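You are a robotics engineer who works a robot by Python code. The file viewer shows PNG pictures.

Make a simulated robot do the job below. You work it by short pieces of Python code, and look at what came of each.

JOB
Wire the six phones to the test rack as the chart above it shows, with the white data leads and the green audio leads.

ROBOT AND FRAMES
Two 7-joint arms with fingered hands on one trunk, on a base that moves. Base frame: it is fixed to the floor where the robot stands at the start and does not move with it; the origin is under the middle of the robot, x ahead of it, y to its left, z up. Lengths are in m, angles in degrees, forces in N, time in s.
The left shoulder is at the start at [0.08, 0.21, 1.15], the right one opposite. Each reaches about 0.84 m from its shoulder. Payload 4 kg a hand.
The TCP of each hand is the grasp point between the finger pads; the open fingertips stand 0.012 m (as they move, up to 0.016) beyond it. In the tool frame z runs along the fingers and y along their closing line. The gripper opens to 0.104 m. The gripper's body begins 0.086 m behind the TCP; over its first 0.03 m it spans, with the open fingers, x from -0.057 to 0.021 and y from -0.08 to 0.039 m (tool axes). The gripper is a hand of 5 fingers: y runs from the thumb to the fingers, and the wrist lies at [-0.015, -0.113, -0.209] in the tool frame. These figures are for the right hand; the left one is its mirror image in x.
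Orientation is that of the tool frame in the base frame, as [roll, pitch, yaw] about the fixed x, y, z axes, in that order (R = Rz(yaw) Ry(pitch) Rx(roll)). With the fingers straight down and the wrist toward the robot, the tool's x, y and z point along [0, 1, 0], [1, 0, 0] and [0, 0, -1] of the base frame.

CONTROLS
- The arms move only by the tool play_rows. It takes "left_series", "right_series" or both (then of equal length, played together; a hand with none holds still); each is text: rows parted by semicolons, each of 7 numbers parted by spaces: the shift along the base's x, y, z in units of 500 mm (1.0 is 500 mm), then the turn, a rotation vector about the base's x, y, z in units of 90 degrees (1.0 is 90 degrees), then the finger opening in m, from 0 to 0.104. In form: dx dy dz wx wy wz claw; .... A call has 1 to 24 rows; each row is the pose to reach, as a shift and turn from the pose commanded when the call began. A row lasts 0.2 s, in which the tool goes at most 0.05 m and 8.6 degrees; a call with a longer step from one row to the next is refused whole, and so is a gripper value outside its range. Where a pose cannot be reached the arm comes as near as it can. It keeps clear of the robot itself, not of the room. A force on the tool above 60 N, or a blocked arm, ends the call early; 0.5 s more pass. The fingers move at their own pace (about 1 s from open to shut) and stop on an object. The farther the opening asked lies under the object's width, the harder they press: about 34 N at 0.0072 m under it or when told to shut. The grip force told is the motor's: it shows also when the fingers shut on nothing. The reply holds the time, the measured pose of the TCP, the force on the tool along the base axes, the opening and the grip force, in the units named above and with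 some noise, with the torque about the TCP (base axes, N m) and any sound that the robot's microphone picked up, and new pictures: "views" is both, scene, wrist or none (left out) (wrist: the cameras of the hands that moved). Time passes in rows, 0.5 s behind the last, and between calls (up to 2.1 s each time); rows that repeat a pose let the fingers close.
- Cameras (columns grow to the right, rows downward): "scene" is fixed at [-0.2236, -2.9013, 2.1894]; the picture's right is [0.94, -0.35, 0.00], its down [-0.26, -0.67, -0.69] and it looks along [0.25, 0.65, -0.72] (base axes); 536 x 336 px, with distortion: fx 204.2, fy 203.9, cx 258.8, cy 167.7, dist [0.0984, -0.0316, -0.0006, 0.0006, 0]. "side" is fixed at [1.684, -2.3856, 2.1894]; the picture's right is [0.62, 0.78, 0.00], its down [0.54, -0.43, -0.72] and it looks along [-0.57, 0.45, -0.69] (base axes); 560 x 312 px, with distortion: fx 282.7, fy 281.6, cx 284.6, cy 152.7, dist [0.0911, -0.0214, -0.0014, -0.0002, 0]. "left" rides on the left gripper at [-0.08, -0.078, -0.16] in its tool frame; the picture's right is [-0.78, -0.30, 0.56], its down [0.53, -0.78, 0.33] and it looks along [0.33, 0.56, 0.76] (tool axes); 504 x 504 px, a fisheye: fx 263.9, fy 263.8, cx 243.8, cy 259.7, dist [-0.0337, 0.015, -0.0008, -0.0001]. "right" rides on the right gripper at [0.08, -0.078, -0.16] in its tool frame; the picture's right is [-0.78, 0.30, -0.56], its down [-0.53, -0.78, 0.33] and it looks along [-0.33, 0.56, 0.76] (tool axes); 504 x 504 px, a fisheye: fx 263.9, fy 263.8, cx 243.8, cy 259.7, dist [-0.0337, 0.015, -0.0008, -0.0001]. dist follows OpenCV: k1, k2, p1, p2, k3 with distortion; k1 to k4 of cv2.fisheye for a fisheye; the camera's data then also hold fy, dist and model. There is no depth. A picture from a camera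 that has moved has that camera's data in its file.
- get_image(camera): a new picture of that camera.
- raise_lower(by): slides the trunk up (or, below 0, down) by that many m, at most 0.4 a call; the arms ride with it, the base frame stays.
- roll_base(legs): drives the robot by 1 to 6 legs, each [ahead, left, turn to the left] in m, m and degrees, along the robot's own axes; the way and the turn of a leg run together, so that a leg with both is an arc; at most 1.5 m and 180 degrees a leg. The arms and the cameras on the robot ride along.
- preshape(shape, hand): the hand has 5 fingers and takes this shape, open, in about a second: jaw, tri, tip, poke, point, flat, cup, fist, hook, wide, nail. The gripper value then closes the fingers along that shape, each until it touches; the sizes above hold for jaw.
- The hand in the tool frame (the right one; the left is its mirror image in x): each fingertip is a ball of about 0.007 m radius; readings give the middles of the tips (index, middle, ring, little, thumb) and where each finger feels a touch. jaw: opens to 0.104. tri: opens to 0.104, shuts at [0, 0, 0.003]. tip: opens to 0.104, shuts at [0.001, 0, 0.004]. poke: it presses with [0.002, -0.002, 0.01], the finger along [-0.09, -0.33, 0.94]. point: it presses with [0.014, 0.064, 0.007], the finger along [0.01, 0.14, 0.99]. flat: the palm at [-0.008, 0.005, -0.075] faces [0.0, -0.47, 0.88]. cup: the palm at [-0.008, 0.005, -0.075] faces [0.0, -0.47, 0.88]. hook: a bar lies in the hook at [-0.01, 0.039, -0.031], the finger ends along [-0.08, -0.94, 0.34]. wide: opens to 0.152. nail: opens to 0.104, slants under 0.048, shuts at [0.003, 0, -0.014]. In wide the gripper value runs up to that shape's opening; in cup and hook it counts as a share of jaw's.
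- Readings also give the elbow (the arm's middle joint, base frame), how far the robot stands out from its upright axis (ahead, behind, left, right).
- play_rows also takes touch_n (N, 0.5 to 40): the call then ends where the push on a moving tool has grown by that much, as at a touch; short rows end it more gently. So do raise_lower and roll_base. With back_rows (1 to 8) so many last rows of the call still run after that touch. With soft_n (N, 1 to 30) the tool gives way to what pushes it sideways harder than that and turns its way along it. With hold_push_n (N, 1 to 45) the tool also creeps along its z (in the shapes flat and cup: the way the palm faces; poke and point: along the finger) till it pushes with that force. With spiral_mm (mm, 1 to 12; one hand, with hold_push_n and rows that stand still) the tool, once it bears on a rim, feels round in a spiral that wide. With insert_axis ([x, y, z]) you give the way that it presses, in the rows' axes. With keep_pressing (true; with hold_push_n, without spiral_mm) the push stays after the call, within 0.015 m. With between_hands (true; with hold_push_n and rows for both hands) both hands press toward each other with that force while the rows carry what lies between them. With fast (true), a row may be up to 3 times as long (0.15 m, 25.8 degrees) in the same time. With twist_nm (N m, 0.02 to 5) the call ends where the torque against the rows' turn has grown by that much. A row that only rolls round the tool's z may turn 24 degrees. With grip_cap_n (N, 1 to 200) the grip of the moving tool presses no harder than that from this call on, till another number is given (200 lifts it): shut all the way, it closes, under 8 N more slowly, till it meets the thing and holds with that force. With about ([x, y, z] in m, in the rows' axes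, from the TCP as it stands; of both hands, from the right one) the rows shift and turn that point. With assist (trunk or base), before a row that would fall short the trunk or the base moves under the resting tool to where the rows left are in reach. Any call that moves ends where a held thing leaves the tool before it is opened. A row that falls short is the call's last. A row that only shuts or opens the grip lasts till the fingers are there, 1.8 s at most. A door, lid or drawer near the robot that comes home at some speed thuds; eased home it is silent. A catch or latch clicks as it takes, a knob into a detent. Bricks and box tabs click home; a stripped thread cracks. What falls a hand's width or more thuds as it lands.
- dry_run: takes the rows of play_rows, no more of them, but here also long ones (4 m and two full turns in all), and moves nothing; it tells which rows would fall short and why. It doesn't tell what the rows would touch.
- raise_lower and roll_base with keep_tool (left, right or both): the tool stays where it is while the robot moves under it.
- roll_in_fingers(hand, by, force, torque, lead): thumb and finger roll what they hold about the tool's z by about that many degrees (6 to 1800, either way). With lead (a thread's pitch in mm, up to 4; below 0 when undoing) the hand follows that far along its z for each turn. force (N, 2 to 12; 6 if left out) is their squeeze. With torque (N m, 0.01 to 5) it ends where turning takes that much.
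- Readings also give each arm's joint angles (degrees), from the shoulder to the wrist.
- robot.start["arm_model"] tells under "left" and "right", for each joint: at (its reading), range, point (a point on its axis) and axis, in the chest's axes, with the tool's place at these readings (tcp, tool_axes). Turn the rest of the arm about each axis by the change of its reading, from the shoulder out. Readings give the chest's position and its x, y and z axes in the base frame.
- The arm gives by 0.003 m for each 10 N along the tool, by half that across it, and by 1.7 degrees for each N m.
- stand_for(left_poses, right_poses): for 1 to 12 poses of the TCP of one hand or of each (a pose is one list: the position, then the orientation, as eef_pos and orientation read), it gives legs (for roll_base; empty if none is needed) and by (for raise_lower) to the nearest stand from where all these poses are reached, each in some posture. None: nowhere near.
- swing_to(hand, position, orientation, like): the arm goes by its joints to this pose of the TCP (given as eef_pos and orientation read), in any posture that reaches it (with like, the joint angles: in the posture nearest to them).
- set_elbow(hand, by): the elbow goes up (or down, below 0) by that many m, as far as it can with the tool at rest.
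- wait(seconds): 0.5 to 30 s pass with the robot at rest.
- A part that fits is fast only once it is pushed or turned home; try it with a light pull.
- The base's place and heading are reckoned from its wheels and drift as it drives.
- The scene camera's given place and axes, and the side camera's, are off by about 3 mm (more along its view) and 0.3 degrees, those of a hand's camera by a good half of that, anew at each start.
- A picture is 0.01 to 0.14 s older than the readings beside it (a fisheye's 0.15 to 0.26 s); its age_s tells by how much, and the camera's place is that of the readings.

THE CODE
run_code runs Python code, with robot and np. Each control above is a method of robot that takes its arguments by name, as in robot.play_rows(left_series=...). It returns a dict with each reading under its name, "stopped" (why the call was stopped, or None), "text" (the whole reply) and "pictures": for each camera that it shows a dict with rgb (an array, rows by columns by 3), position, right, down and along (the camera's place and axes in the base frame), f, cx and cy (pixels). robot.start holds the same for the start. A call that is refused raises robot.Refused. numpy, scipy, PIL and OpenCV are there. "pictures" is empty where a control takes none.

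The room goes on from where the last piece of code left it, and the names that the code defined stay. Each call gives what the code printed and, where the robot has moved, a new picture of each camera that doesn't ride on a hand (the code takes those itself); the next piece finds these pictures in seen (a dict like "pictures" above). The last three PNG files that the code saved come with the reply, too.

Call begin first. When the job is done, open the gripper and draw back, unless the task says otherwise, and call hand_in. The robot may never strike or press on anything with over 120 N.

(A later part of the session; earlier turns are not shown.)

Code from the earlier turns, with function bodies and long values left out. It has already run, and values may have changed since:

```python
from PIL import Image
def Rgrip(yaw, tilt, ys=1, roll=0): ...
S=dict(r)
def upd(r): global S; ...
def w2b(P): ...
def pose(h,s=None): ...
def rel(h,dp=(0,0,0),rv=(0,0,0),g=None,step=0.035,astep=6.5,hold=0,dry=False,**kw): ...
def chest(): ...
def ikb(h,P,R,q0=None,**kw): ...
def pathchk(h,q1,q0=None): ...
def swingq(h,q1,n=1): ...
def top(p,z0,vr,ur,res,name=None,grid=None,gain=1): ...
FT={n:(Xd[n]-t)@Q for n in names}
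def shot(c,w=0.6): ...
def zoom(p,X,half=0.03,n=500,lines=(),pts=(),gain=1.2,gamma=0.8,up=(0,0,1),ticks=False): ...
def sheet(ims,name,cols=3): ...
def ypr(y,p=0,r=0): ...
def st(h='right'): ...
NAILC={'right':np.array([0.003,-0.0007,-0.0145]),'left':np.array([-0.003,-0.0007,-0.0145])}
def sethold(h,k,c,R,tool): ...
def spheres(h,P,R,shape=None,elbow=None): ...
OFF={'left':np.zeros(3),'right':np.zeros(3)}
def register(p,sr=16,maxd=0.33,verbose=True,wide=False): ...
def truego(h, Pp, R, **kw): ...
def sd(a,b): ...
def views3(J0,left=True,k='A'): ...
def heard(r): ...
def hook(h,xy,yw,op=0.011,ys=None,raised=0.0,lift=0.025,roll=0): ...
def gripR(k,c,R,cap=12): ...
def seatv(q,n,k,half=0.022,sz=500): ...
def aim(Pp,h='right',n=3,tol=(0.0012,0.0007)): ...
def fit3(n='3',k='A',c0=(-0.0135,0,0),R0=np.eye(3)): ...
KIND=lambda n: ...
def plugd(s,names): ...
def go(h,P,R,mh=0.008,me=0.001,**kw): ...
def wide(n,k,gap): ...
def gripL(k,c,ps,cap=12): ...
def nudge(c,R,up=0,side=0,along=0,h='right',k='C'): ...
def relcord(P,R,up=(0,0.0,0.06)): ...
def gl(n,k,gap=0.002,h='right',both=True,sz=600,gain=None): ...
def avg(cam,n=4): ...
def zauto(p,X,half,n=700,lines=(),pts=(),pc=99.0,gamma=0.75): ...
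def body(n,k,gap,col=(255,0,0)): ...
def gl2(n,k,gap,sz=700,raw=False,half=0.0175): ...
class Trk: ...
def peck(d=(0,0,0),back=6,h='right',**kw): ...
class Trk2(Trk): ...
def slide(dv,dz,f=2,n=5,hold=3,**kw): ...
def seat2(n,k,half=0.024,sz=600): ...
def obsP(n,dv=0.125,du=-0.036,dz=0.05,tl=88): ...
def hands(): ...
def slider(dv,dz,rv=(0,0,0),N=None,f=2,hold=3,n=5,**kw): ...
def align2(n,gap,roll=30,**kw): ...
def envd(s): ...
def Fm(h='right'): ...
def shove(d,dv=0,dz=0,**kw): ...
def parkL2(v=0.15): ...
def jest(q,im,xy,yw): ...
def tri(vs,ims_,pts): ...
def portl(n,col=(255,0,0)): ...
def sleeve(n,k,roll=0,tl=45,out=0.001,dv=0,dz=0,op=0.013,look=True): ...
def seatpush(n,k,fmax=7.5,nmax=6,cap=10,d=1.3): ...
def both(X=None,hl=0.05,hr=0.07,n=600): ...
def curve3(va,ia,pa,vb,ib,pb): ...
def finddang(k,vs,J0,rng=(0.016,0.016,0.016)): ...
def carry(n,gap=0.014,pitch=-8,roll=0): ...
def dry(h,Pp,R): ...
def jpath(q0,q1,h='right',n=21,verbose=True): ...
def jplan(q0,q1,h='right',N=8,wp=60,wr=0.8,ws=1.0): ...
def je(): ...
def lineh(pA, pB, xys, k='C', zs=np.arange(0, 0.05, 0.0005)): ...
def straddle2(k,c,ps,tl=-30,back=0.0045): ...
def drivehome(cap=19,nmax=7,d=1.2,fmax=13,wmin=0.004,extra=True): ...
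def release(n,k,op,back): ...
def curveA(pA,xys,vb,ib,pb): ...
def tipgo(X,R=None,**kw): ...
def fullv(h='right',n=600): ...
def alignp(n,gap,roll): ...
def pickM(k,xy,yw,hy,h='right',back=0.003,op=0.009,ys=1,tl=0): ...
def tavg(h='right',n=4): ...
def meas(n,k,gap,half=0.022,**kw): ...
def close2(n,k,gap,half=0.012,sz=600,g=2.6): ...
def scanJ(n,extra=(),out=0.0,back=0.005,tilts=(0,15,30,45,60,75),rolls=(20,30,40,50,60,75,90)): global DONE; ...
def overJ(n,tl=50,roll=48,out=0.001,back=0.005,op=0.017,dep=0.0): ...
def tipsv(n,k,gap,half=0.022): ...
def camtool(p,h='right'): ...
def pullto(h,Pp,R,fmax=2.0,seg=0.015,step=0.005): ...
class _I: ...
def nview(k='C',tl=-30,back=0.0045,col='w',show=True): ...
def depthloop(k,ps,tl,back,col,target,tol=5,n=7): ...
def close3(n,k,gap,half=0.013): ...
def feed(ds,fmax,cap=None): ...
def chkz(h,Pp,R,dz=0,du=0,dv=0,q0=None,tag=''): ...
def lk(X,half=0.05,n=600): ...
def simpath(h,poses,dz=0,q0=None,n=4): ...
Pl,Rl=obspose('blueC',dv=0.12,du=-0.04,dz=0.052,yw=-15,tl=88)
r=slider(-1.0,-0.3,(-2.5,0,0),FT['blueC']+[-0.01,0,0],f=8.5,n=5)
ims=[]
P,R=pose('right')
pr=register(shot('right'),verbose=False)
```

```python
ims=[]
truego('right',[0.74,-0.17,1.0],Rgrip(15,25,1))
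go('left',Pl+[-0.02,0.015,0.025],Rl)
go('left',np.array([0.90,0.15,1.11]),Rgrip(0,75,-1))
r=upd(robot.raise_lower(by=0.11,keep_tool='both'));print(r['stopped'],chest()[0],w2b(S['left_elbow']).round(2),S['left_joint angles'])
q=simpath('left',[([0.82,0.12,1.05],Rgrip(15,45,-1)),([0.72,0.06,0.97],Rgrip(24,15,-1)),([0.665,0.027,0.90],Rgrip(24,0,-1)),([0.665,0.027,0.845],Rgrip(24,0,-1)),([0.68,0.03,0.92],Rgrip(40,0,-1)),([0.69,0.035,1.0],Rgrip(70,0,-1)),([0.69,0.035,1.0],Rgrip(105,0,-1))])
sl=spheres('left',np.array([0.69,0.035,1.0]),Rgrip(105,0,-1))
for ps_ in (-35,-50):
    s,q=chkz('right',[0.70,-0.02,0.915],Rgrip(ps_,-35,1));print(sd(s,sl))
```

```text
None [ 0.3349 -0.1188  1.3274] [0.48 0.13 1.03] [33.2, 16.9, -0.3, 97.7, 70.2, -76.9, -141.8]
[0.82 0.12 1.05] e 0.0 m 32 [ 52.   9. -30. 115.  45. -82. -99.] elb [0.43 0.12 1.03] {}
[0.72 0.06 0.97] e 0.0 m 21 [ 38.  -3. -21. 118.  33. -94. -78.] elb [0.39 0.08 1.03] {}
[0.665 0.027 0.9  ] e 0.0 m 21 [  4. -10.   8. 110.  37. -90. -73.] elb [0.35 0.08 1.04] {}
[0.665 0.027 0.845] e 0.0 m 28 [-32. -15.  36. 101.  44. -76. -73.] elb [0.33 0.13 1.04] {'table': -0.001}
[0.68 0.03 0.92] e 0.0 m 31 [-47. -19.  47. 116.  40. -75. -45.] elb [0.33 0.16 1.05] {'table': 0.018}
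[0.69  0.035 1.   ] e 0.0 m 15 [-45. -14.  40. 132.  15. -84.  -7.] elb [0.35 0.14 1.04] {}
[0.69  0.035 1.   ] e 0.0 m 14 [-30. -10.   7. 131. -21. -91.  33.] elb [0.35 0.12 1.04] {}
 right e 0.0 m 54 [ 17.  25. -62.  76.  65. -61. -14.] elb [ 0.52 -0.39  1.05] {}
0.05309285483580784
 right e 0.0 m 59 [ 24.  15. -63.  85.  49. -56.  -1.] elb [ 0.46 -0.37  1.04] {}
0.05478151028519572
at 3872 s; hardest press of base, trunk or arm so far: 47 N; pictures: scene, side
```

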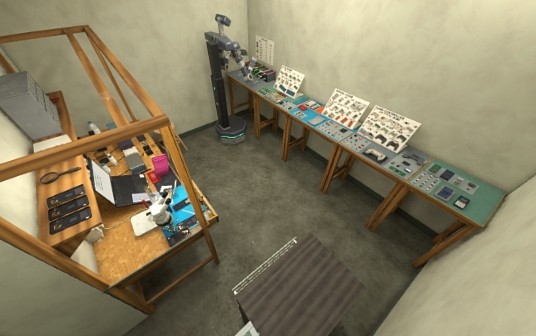

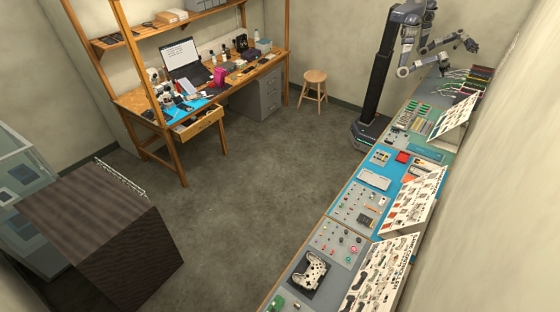

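```python
ims=[]
for P,R in [([0.82,0.12,1.05],Rgrip(15,45,-1)),([0.73,0.06,0.98],Rgrip(24,15,-1)),([0.675,0.03,0.92],Rgrip(24,0,-1))]:
    go('left',np.array(P),R,g=0.012);print(w2b(S['left_elbow']).round(2),S['left_joint angles'])
pl=register(shot('left'),verbose=False);print(pl['ok'],OFF)
top(pl,0.853,(0.12,-0.10),(0.80,0.54),0.0003,'a.png',grid=0.02,gain=1.2)
```

```text
[0.43 0.1  1.03] [28.9, 7.5, -4.3, 115.8, 43.3, -84.8, -102.1]
[0.4  0.08 1.03] [24.0, -0.3, -7.8, 118.2, 34.7, -95.5, -75.2]
[0.36 0.07 1.03] [23.0, -6.5, -8.3, 111.9, 35.6, -96.1, -73.1]
False {'left': array([-0.    ,  0.0027, -0.0012]), 'right': array([ 0.0001,  0.0008, -0.0003])}
at 3878 s; hardest press of base, trunk or arm so far: 47 N; pictures: scene, side, a.png
```

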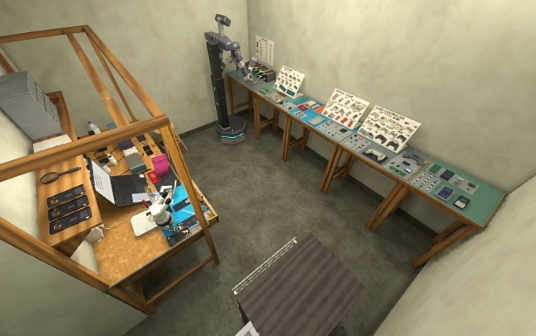

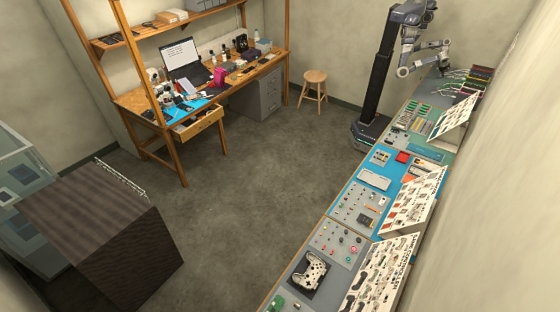

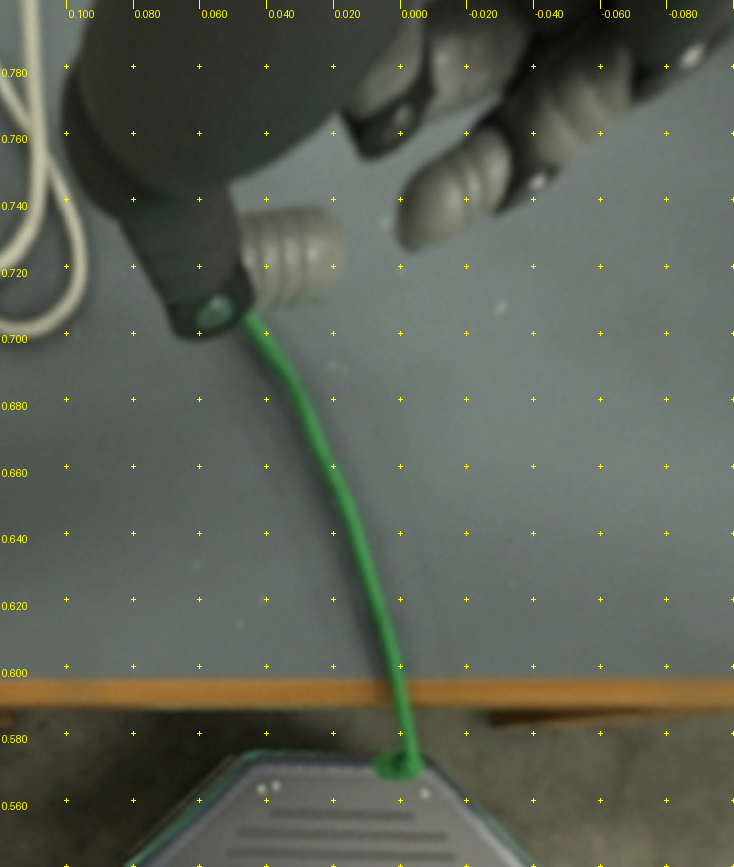

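```python
ims=[]
hook('left',[0.662,0.022],21,op=0.013,ys=-1)
st('left')
pr=shot('right');ims.append(zoom(pr,[0.63,0.015,0.87],0.08,500))
sheet(ims,'a.png',3)
```

```text
hook err mm [-1.2  1.3  0. ] False
  hook err mm [-1.3  0.9  0. ] False
  p [0.6666 0.0209 0.8448] F [ 0.2 -0.1  2.1] w 0.0134 gf 0.1 tips [-0.0029, 0.015, -0.0136] [-0.0034, -0.0148, -0.0157] touch [[-0.0064, 0.0122, -0.0066], None, None, None, None]
  p [0.6666 0.0213 0.8453] F [ 0.5 -0.6  3.3] w 0.0 gf 5.9 tips [-0.0045, 0.0043, -0.013] [-0.0033, -0.0086, -0.015] touch [[-0.0088, 0.009, -0.0055], None, None, None, None]
  p [0.6667 0.0218 0.8683] F [-0.1 -0.4 -0.4] w 0.0 gf 5.8 tips [-0.0045, 0.0043, -0.013] [-0.0033, -0.0086, -0.015] touch None
at 3889 s; hardest press of base, trunk or arm so far: 47 N; pictures: scene, side, a.png
```

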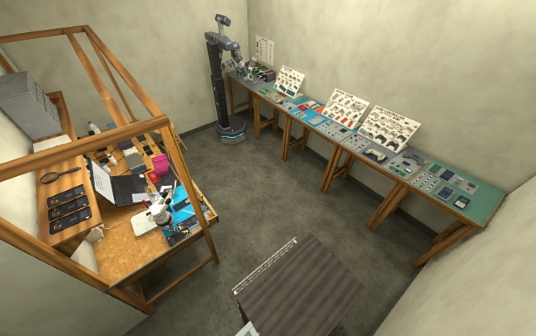

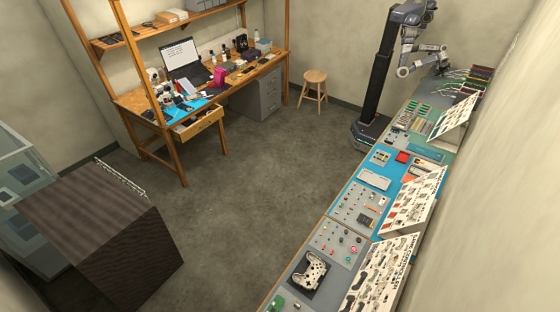

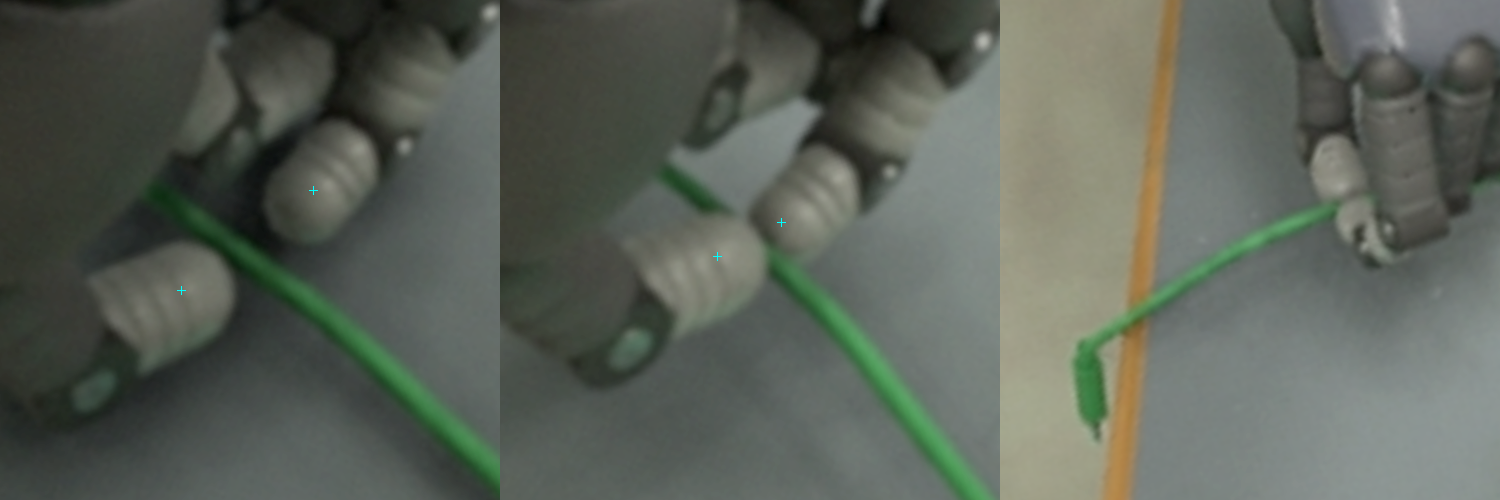

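```python
ims=[]
ok=pullto('left',[0.66,0.022,0.95],Rgrip(24,0,-1),seg=0.025)
pr=shot('right');ims.append(zoom(pr,[0.64,0.015,0.90],0.10,600))
if ok: ok=pullto('left',[0.668,0.024,0.995],Rgrip(40,0,-1),seg=0.025)
pr=shot('right');ims.append(zoom(pr,[0.66,0.015,0.93],0.12,600))
sheet(ims,'a.png',2)
Image.fromarray(pr['rgb']).resize((900,900),Image.LANCZOS).save('b.png');print(S['left_joint angles'])
```

```text
pull [0.2, 0.6, 0.1] OK [0.663 0.018 0.935] elb [0.36 0.07 1.03]
  pull [0.7, 0.5] OK [0.671 0.024 0.981] elb [0.36 0.07 1.03]
[20.9, -8.6, -9.7, 126.2, 30.1, -96.3, -51.6]
at 3899 s; hardest press of base, trunk or arm so far: 47 N; pictures: scene, side, a.png, b.png
```

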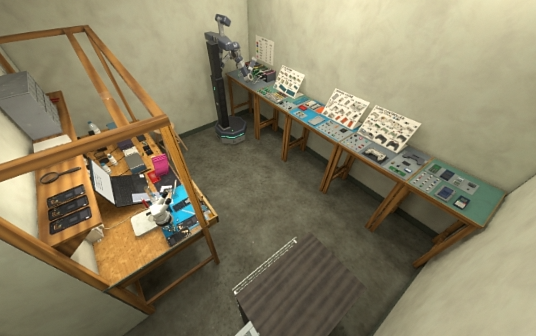

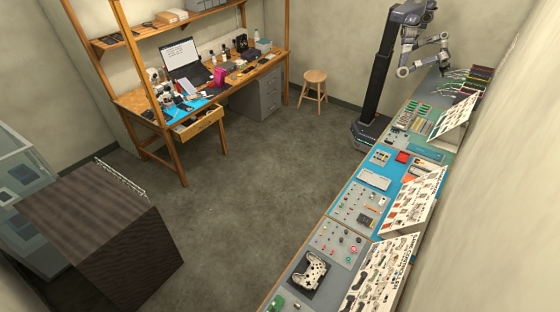

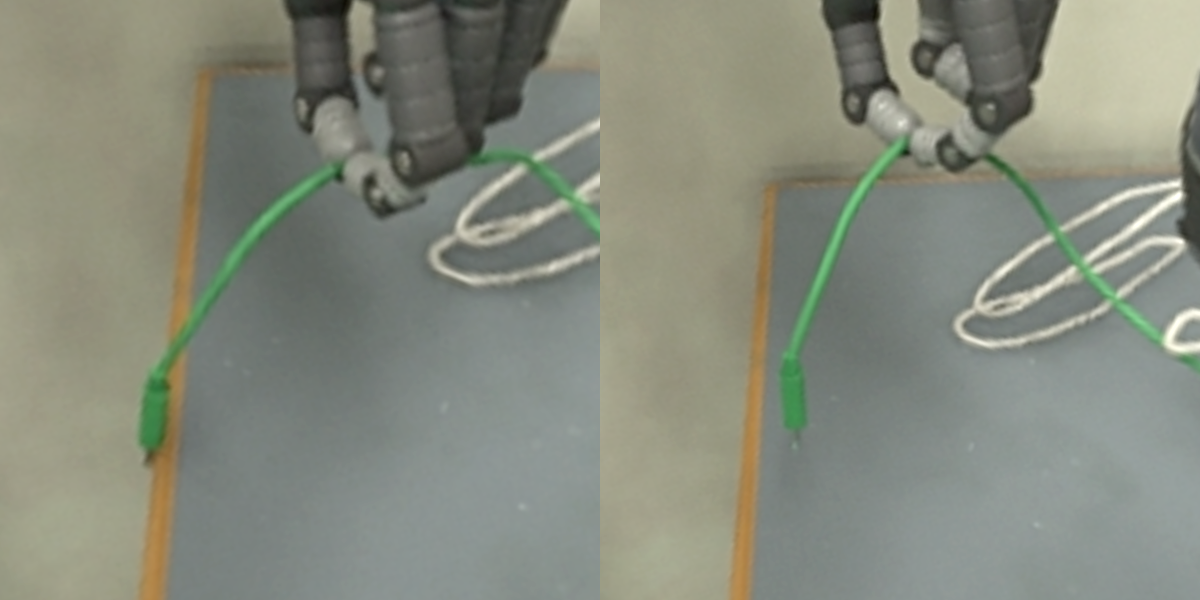

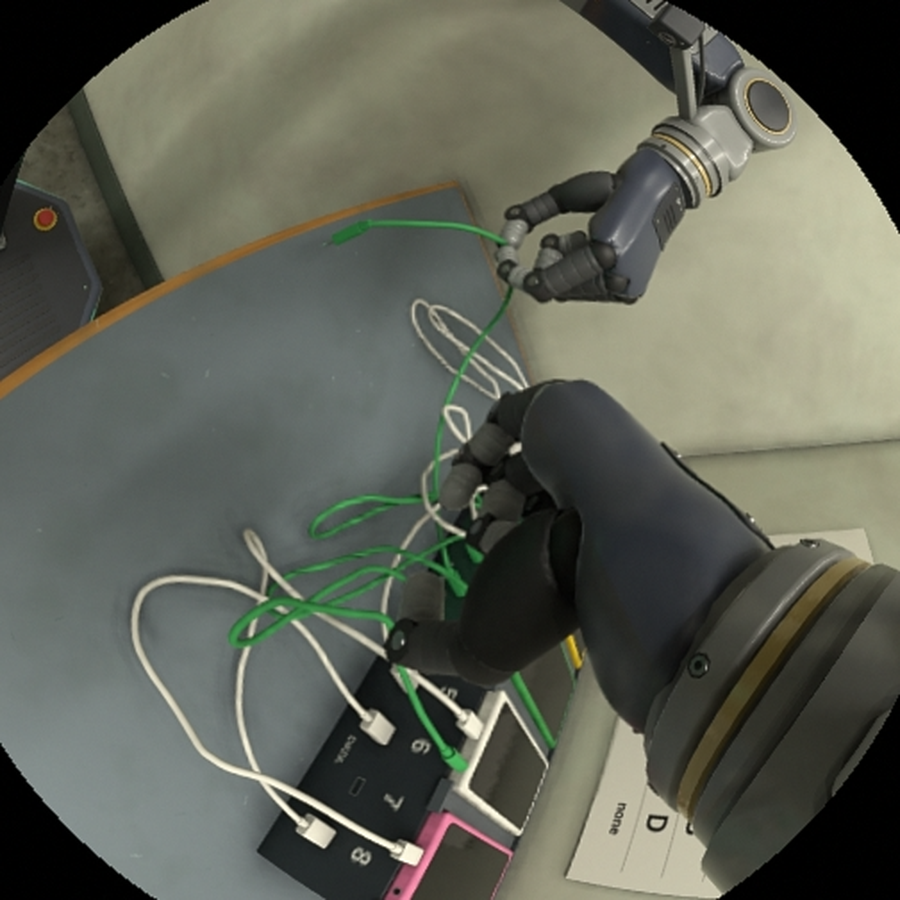

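```python
ims=[]
ok=pullto('left',[0.68,0.03,1.01],Rgrip(70,0,-1),seg=0.008)
if ok: ok=pullto('left',[0.69,0.035,1.018],Rgrip(102,0,-1),seg=0.006)
pl=register(shot('left',1.2),verbose=False);pr=register(shot('right'),verbose=False)
X=np.array([0.68,-0.015,0.93])
ims.append(zoom(pl,X,0.06,600,up=(1,0,0),pts=[X]));ims.append(zoom(pr,X,0.06,600,pts=[X]))
sheet(ims,'a.png',2)
Image.fromarray(pl['rgb']).resize((900,900),Image.LANCZOS).save('b.png');print(S['left_joint angles'])
```

```text
pull [0.4, 0.4, 0.6] OK [0.683 0.03  0.996] elb [0.33 0.07 1.04]
  pull [0.2, 0.3, 0.6] OK [0.69  0.036 1.004] elb [0.33 0.08 1.04]
[14.4, -12.5, -30.6, 132.9, -21.9, -87.5, 20.8]
at 3908 s; hardest press of base, trunk or arm so far: 47 N; pictures: scene, side, a.png, b.png
```

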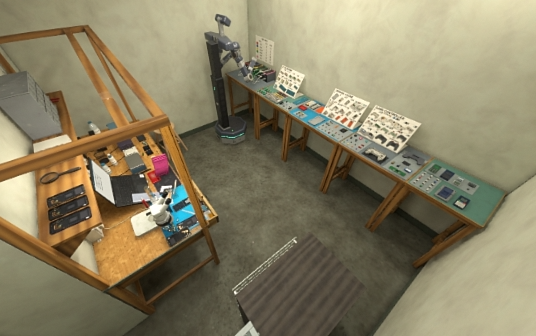

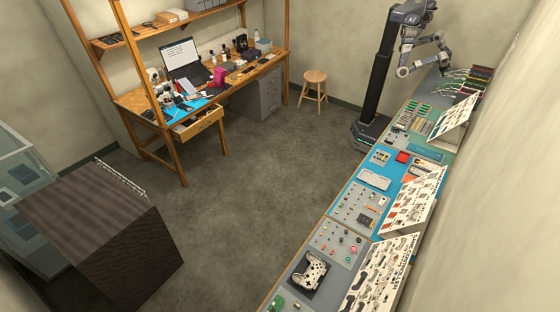

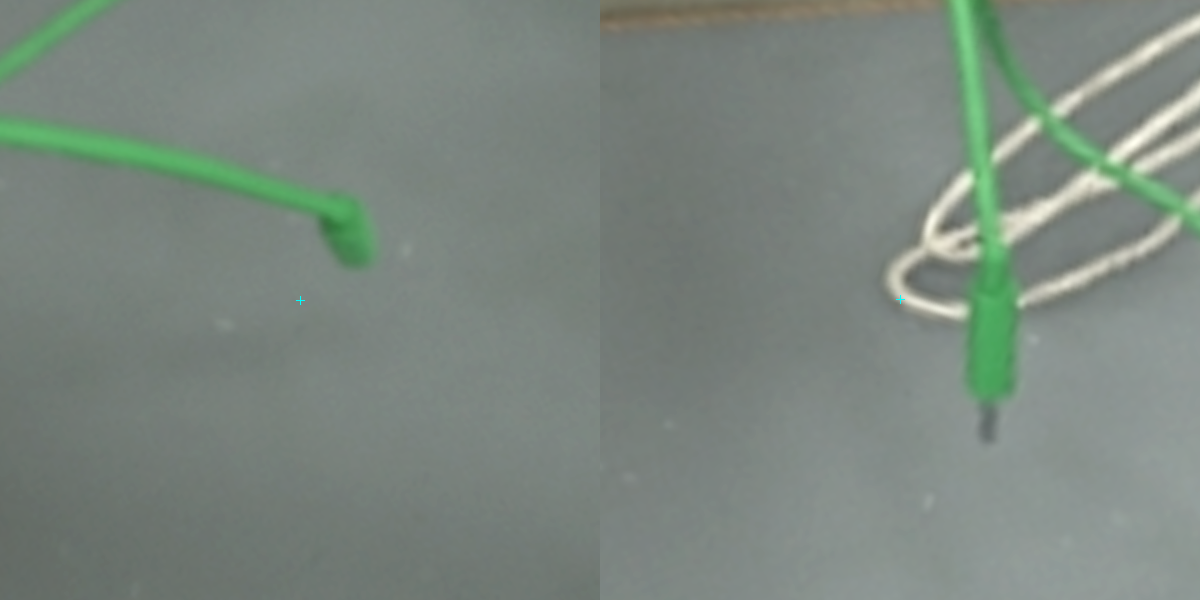

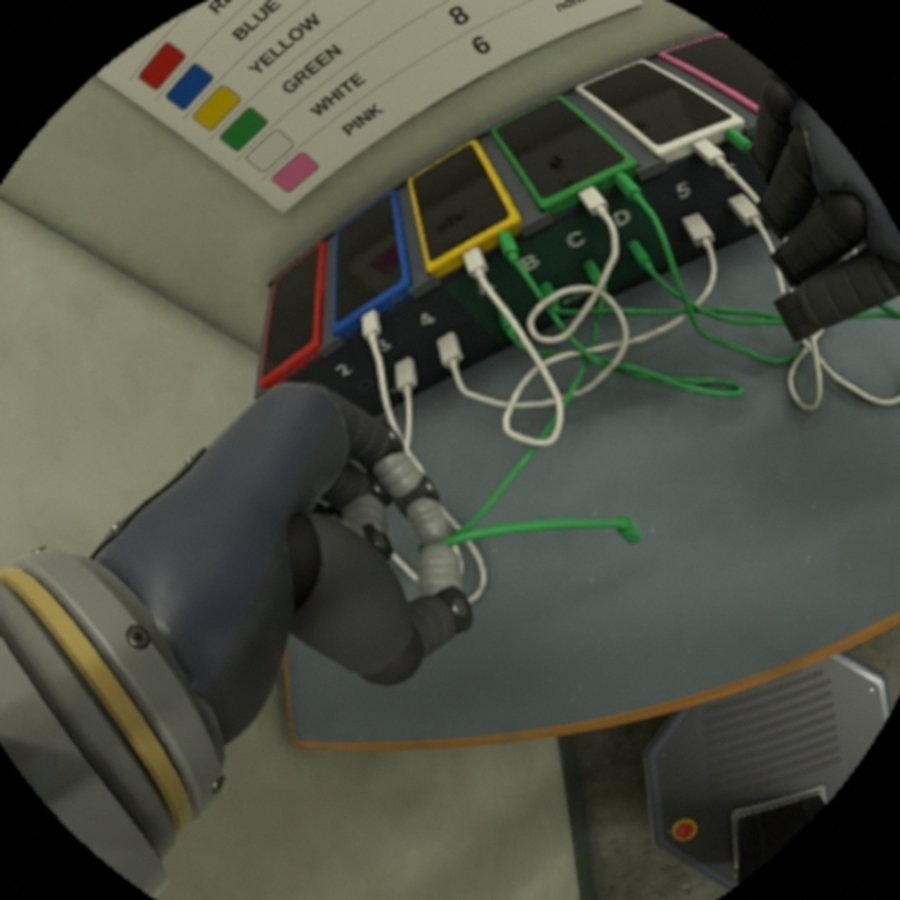

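```python
X=tri([pl,pr],ims,[(343,207),(395,252)]);print(X)
ims=[]
vs=views3(X,left=False)
c,ps=finddang('J',vs,X,(.008,.008,.01))
sheet(ims,'a.png',2)
```

```text
[ 0.6954 -0.0259  0.9455]
  reg [False, False]
  search [(78.9, 0)]
  dang [ 0.6961 -0.0259  0.9254] psi 4.1 axis [ 0.004 -0.002 -1.   ] inl 91 / 141
at 3913 s; hardest press of base, trunk or arm so far: 47 N; pictures: scene, side, a.png
```

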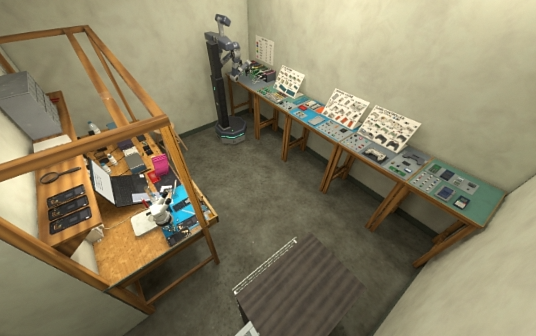

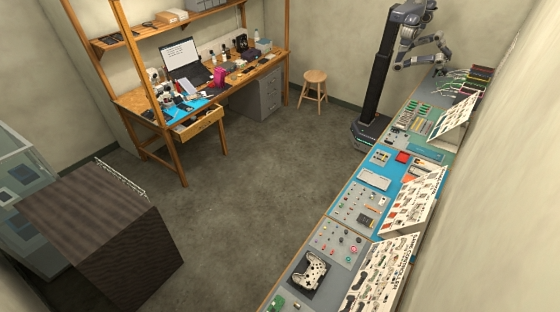

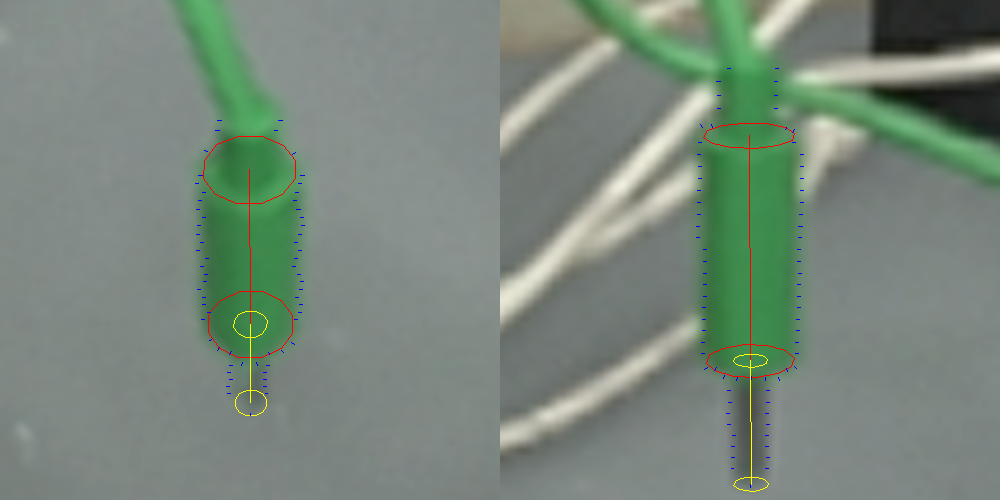

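```python
ims=[]
ps=-35
p=straddle2('J',c,ps,tl=-35,back=0.005)
rel('right',-ypr(ps)[:,0]*0.0036,step=0.002,hold=2)
print(depthloop('J',ps,-35,0.005,'g',312))
sheet(ims,'a.png',2)
```

```text
NOT REACHED right hand would fall short: row 5 (row 5: joint 1 at its end (1 is at the shoulder); short by 0.002 m and 3.0 degrees; another posture of the arm reaches the last pose; with assist the robot looks for a place from which the rows are in reach)
Traceback (most recent call last):
  File "code429", line 7, in straddle2
    truego('right',Pp+fw*0.035-sd_*0.04+[0,0,0.012],Rt,g=W+0.014,mh=0.004)
    ~~~~~~^^^^^^^^^^^^^^^^^^^^^^^^^^^^^^^^^^^^^^^^^^^^^^^^^^^^^^^^^^^^^^^^
  File "code78", line 6, in truego
    return go(h,np.array(Pp)-R@pinchpt(h)-OFF[h],R,**kw)
  File "code229", line 4, in go
    if h!='left': return _go0(h,P,R,mh,me,**kw)
                         ~~~~^^^^^^^^^^^^^^^^^^
  File "code48", line 35, in go
    if 'every' not in d: print('NOT REACHED',d);raise RuntimeError(d)
                                                ^^^^^^^^^^^^^^^^^^^^^
RuntimeError: right hand would fall short: row 5 (row 5: joint 1 at its end (1 is at the shoulder); short by 0.002 m and 3.0 degrees; another posture of the arm reaches the last pose; with assist the robot looks for a place from which the rows are in reach)
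at 3913 s; hardest press of base, trunk or arm so far: 47 N; pictures: scene, side
```

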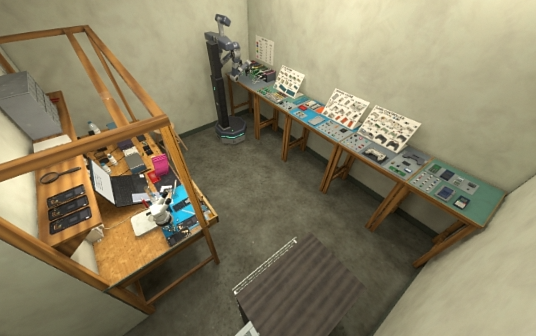

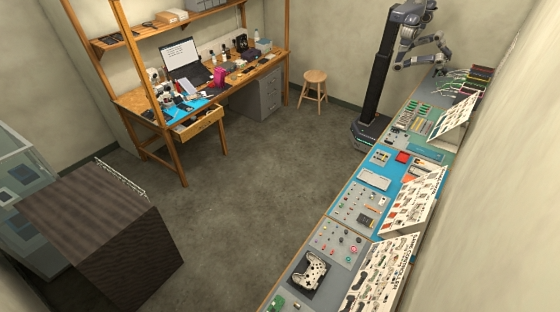

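```python
print(S['right_joint angles'],w2b(S['right_elbow']).round(2),robot.start['arm_model']['right']['range'])
Rt=Rgrip(ps,-35,1);fw=ypr(ps)[:,0];sd_=ypr(ps)[:,1];Pp=c+[0,0,0.005]
chkz('right',Pp+fw*0.035-sd_*0.04+[0,0,0.012],Rt);chkz('right',Pp,Rt)
chkz('right',Pp,Rt,q0=[17,25,-62,76,65,-61,-14])
P,R=pose('right');chkz('right',P+R@NAILC['right'],R,q0=[17,25,-62,76,65,-61,-14])
```

```text
[93.0, -12.7, -109.3, 102.0, 17.4, -83.3, -44.2] [ 0.39 -0.27  1.03] [[-107.0, 107.0], [-66.0, 124.0], [-147.0, 147.0], [2.0, 147.0], [-164.0, 164.0], [-115.0, 115.0], [-172.0, 172.0]]
 right e 0.05 m 3 [ 104.  -38.  -92.   85.    9. -102.  -55.] elb [ 0.44 -0.15  1.09] {}
 right e 0.006 m 3 [104. -39. -94.  80.   9. -93. -50.] elb [ 0.44 -0.14  1.09] {}
 right e 0.0 m 51 [ 20.  25. -63.  80.  64. -64. -12.] elb [ 0.51 -0.39  1.05] {}
 right e 0.0 m 42 [ 39.  15. -74. 101.  34. -73. -21.] elb [ 0.45 -0.39  1.04] {}
at 3913 s; hardest press of base, trunk or arm so far: 47 N; pictures: none, as the robot has not moved
```

```python
P,R=pose('right');go('right',P+[0,-0.03,0.02],R)
P,R=pose('right');q1,e,m,pts=ikb('right',P,R,[39,15,-74,101,34,-73,-21]);print(q1.round(),e,m,pts[3].round(2))
q0=np.array(S['right_joint angles'],float);pathchk('right',q1);o,m=jpath(q0,q1)
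if min(m.values())>0.02:
    swingq('right',q1,2)
print(S['right_joint angles'],w2b(S['right_elbow']).round(2))
```

```text
[ 47.  15. -75. 106.  36. -78. -26.] 2.670350694955899e-16 36.815264645345934 [ 0.44 -0.4   1.04]
right arm [ 0.38 -0.4   1.03] [ 0.69 -0.21  1.15] hand [ 0.57 -0.23  0.9 ] [ 0.8  -0.05  1.13] end [ 0.7   -0.132  0.945] dev 0.04
  box [ 0.671 -0.143  0.933] [ 0.698 -0.131  0.961] maxcord 0.293 {}
right p [ 0.6994 -0.1316  0.945 ] z [-0.076  0.043 -0.996] y [0.498 0.867 0.   ] q [47.1, 13.0, -74.7, 106.7, 34.6, -78.8, -26.4] elb [ 0.44 -0.39  1.04] F [-0.4  0.2 -0.9] w 0.0301 gf 0.1
[47.1, 13.0, -74.7, 106.7, 34.6, -78.8, -26.4] [ 0.44 -0.39  1.04]
at 3916 s; hardest press of base, trunk or arm so far: 47 N; pictures: scene, side
```

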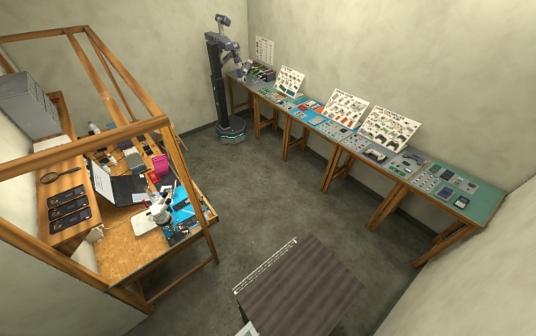

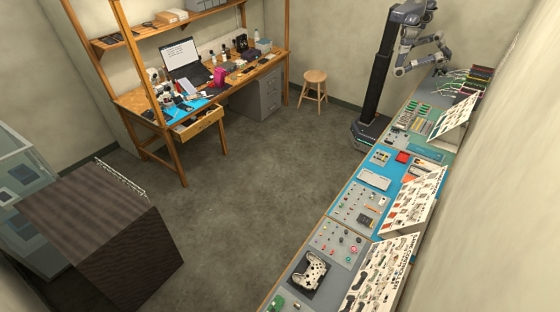

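```python
ims=[]
upd(robot.set_elbow(hand='right',by=0.025));print(S['right_joint angles'],w2b(S['right_elbow']).round(2))
p=straddle2('J',c,ps,tl=-35,back=0.005)
print(S['right_joint angles'])
sheet(ims,'a.png',2)
```

```text
[52.6, 25.0, -89.1, 106.7, 41.0, -71.3, -16.5] [ 0.47 -0.45  1.06]
  p [ 0.6953 -0.0254  0.917 ] F [ 0.1 -0.1  0. ] w 0.0146 gf 0.1 tips [0.0039, 0.0147, -0.0126] [0.0028, -0.0147, -0.0148] touch None
  hands 0.055
[23.8, 29.1, -71.1, 80.5, 67.4, -60.3, -10.2]
at 3923 s; hardest press of base, trunk or arm so far: 47 N; pictures: scene, side, a.png
```

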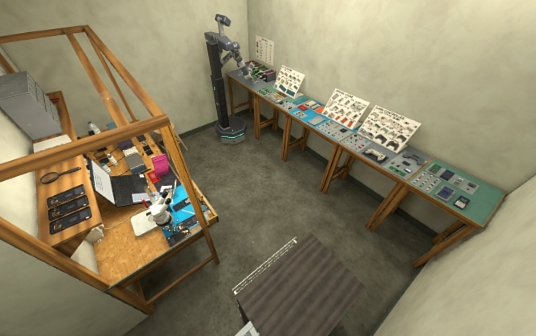

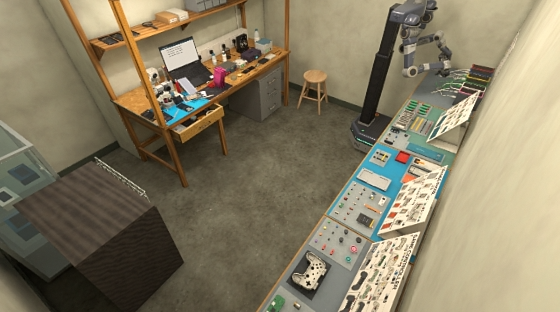

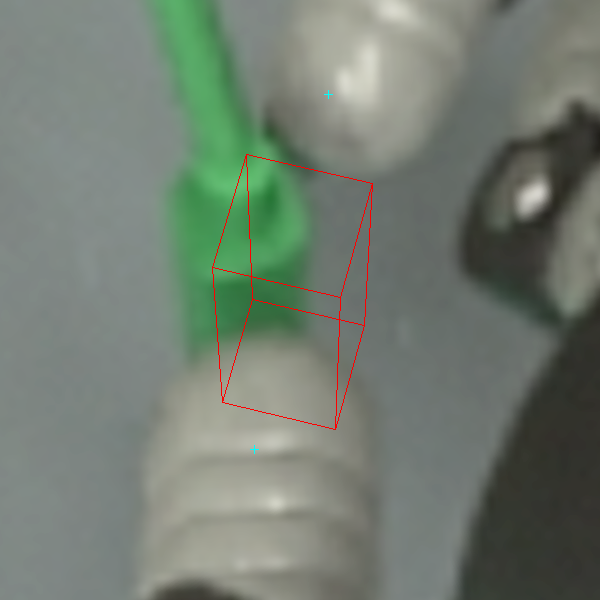

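```python
ims=[]
rel('right',-ypr(ps)[:,0]*0.0036,step=0.002,hold=2)
print(depthloop('J',ps,-35,0.005,'g',312))
sheet(ims,'a.png',2)
```

```text
plug x 272 133
  plug x 304 133
  plug x 322 133
  plug x 313 133
True
at 3928 s; hardest press of base, trunk or arm so far: 47 N; pictures: scene, side, a.png
```

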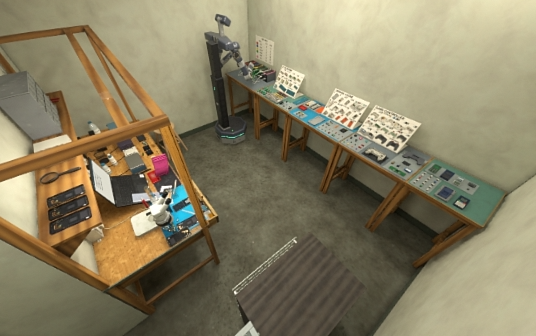

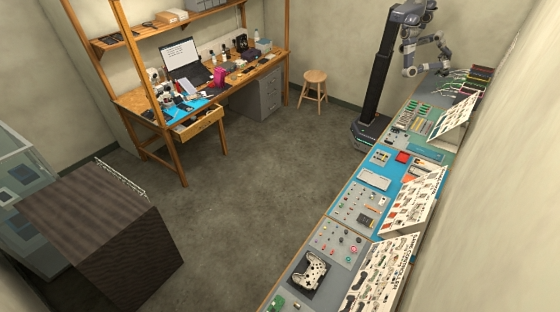

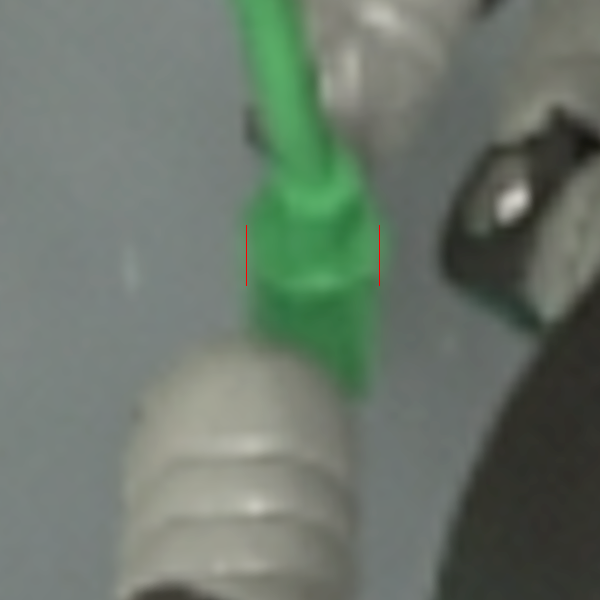

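```python
ims=[]
rel('right',g=0,hold=3,grip_cap_n=5);st();rel('right',hold=2,grip_cap_n=7);st()
P,Rt=pose('right');Rj=Rt@Rgrip(0,-35,1).T@ypr(0,90,0)
sethold('right','J',P+Rt@[0.003,-0.0016,-0.0145]+Rj[:,0]*0.005,Rj,(P,Rt))
nview('J',-35,0.005,'g')
pl=shot('left');ims.append(zoom(pl,c+[0,0,0.005],0.025,600,up=(1,0,0)))
sheet(ims,'a.png',2)
```

```text
p [ 0.6895 -0.0214  0.9164] F [-0.1 -0.1 -0. ] w 0.0049 gf 4.7 tips [0.0037, 0.0078, -0.014] [0.0034, -0.0105, -0.0159] touch [[0.0019, 0.0039, -0.0154], None, None, None, [0.0022, -0.0049, -0.0165]]
  p [ 0.6895 -0.0214  0.9164] F [ 0.1  0.1 -0.1] w 0.0036 gf 2.7 tips [0.0037, 0.0083, -0.0125] [0.0019, -0.0107, -0.0152] touch [[0.0024, 0.0035, -0.0151], None, None, None, [0.0013, -0.005, -0.0159]]
  plug x 350 133
at 3932 s; hardest press of base, trunk or arm so far: 47 N; pictures: scene, side, a.png
```

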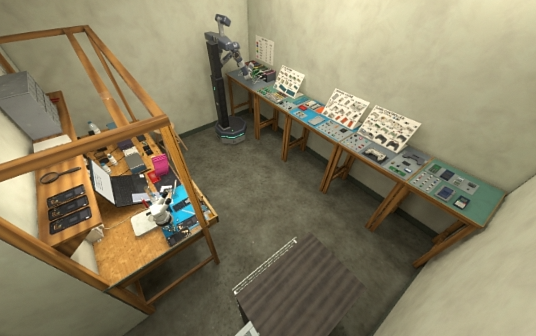

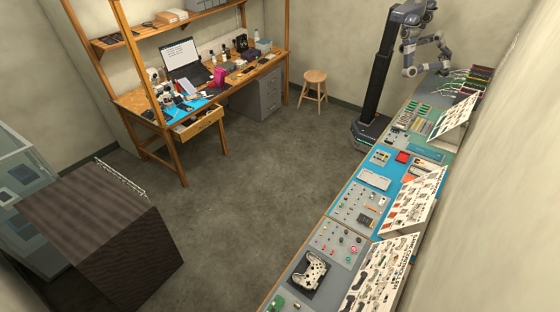

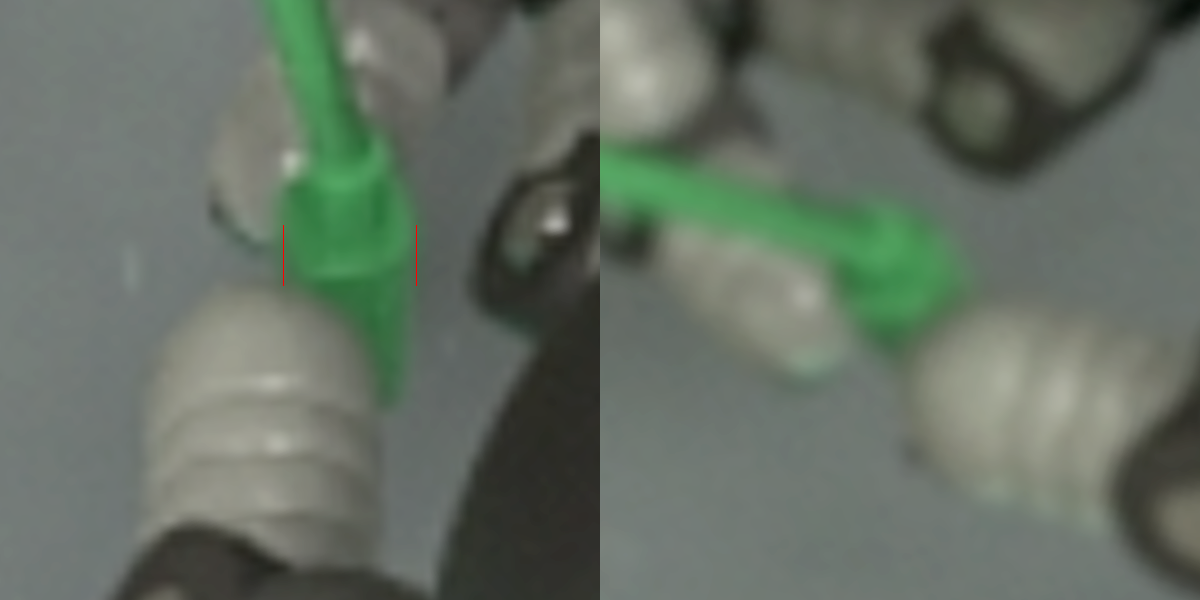

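```python
ims=[]
rel('right',g=0.0135,hold=3);st()
print(depthloop('J',ps,-35,0.005,'g',294,tol=4))
sheet(ims,'a.png',2)
```

```text
p [ 0.6895 -0.0214  0.9164] F [-0.1  0.1 -0.1] w 0.0142 gf 0.0 tips [0.0023, 0.0151, -0.0127] [0.0016, -0.0145, -0.0145] touch None
  plug x 316 127
  plug x 288 127
  plug x 292 133
True
at 3937 s; hardest press of base, trunk or arm so far: 47 N; pictures: scene, side, a.png
```

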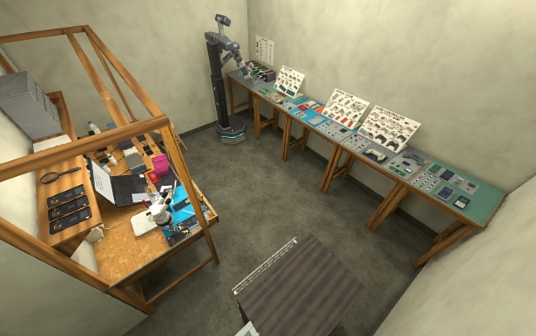

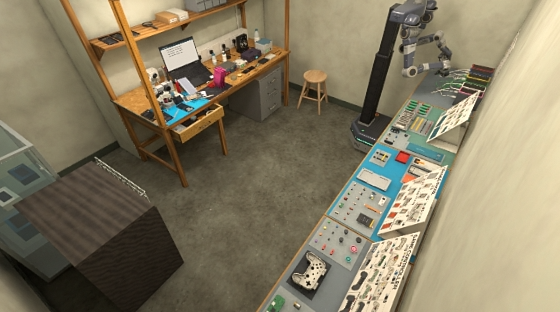

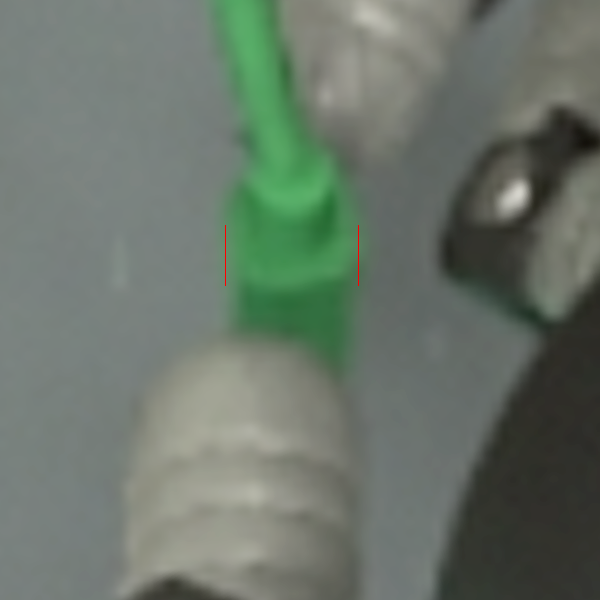

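```python
ims=[]
rel('right',g=0,hold=3,grip_cap_n=5);st();nview('J',-35,0.005,'g');rel('right',hold=2,grip_cap_n=7);st()
nview('J',-35,0.005,'g');st()
pl=shot('left');ims.append(zoom(pl,c+[0,0,0.005],0.025,600,up=(1,0,0)))
sheet(ims,'a.png',3)
```

```text
p [ 0.6899 -0.021   0.9172] F [ 0.1 -0.2 -0.2] w 0.0061 gf 2.6 tips [0.0034, 0.0086, -0.0135] [0.0028, -0.012, -0.0152] touch [[0.0028, 0.0034, -0.0138], None, None, None, [0.0027, -0.0063, -0.0156]]
  plug x 298 127
  p [ 0.6899 -0.021   0.9172] F [-0.1  0.2 -0.1] w 0.006 gf 2.7 tips [0.0035, 0.0092, -0.0144] [0.0028, -0.012, -0.0152] touch [[0.0033, 0.0043, -0.0142], None, None, None, [0.0025, -0.0061, -0.0153]]
  plug x 298 127
  p [ 0.6899 -0.021   0.9172] F [ 0.2 -0.1  0.2] w 0.006 gf 3.2 tips [0.0035, 0.0092, -0.0144] [0.0028, -0.012, -0.0152] touch [[0.0031, 0.0041, -0.0142], None, None, None, [0.0022, -0.006, -0.0152]]
at 3941 s; hardest press of base, trunk or arm so far: 47 N; pictures: scene, side, a.png
```

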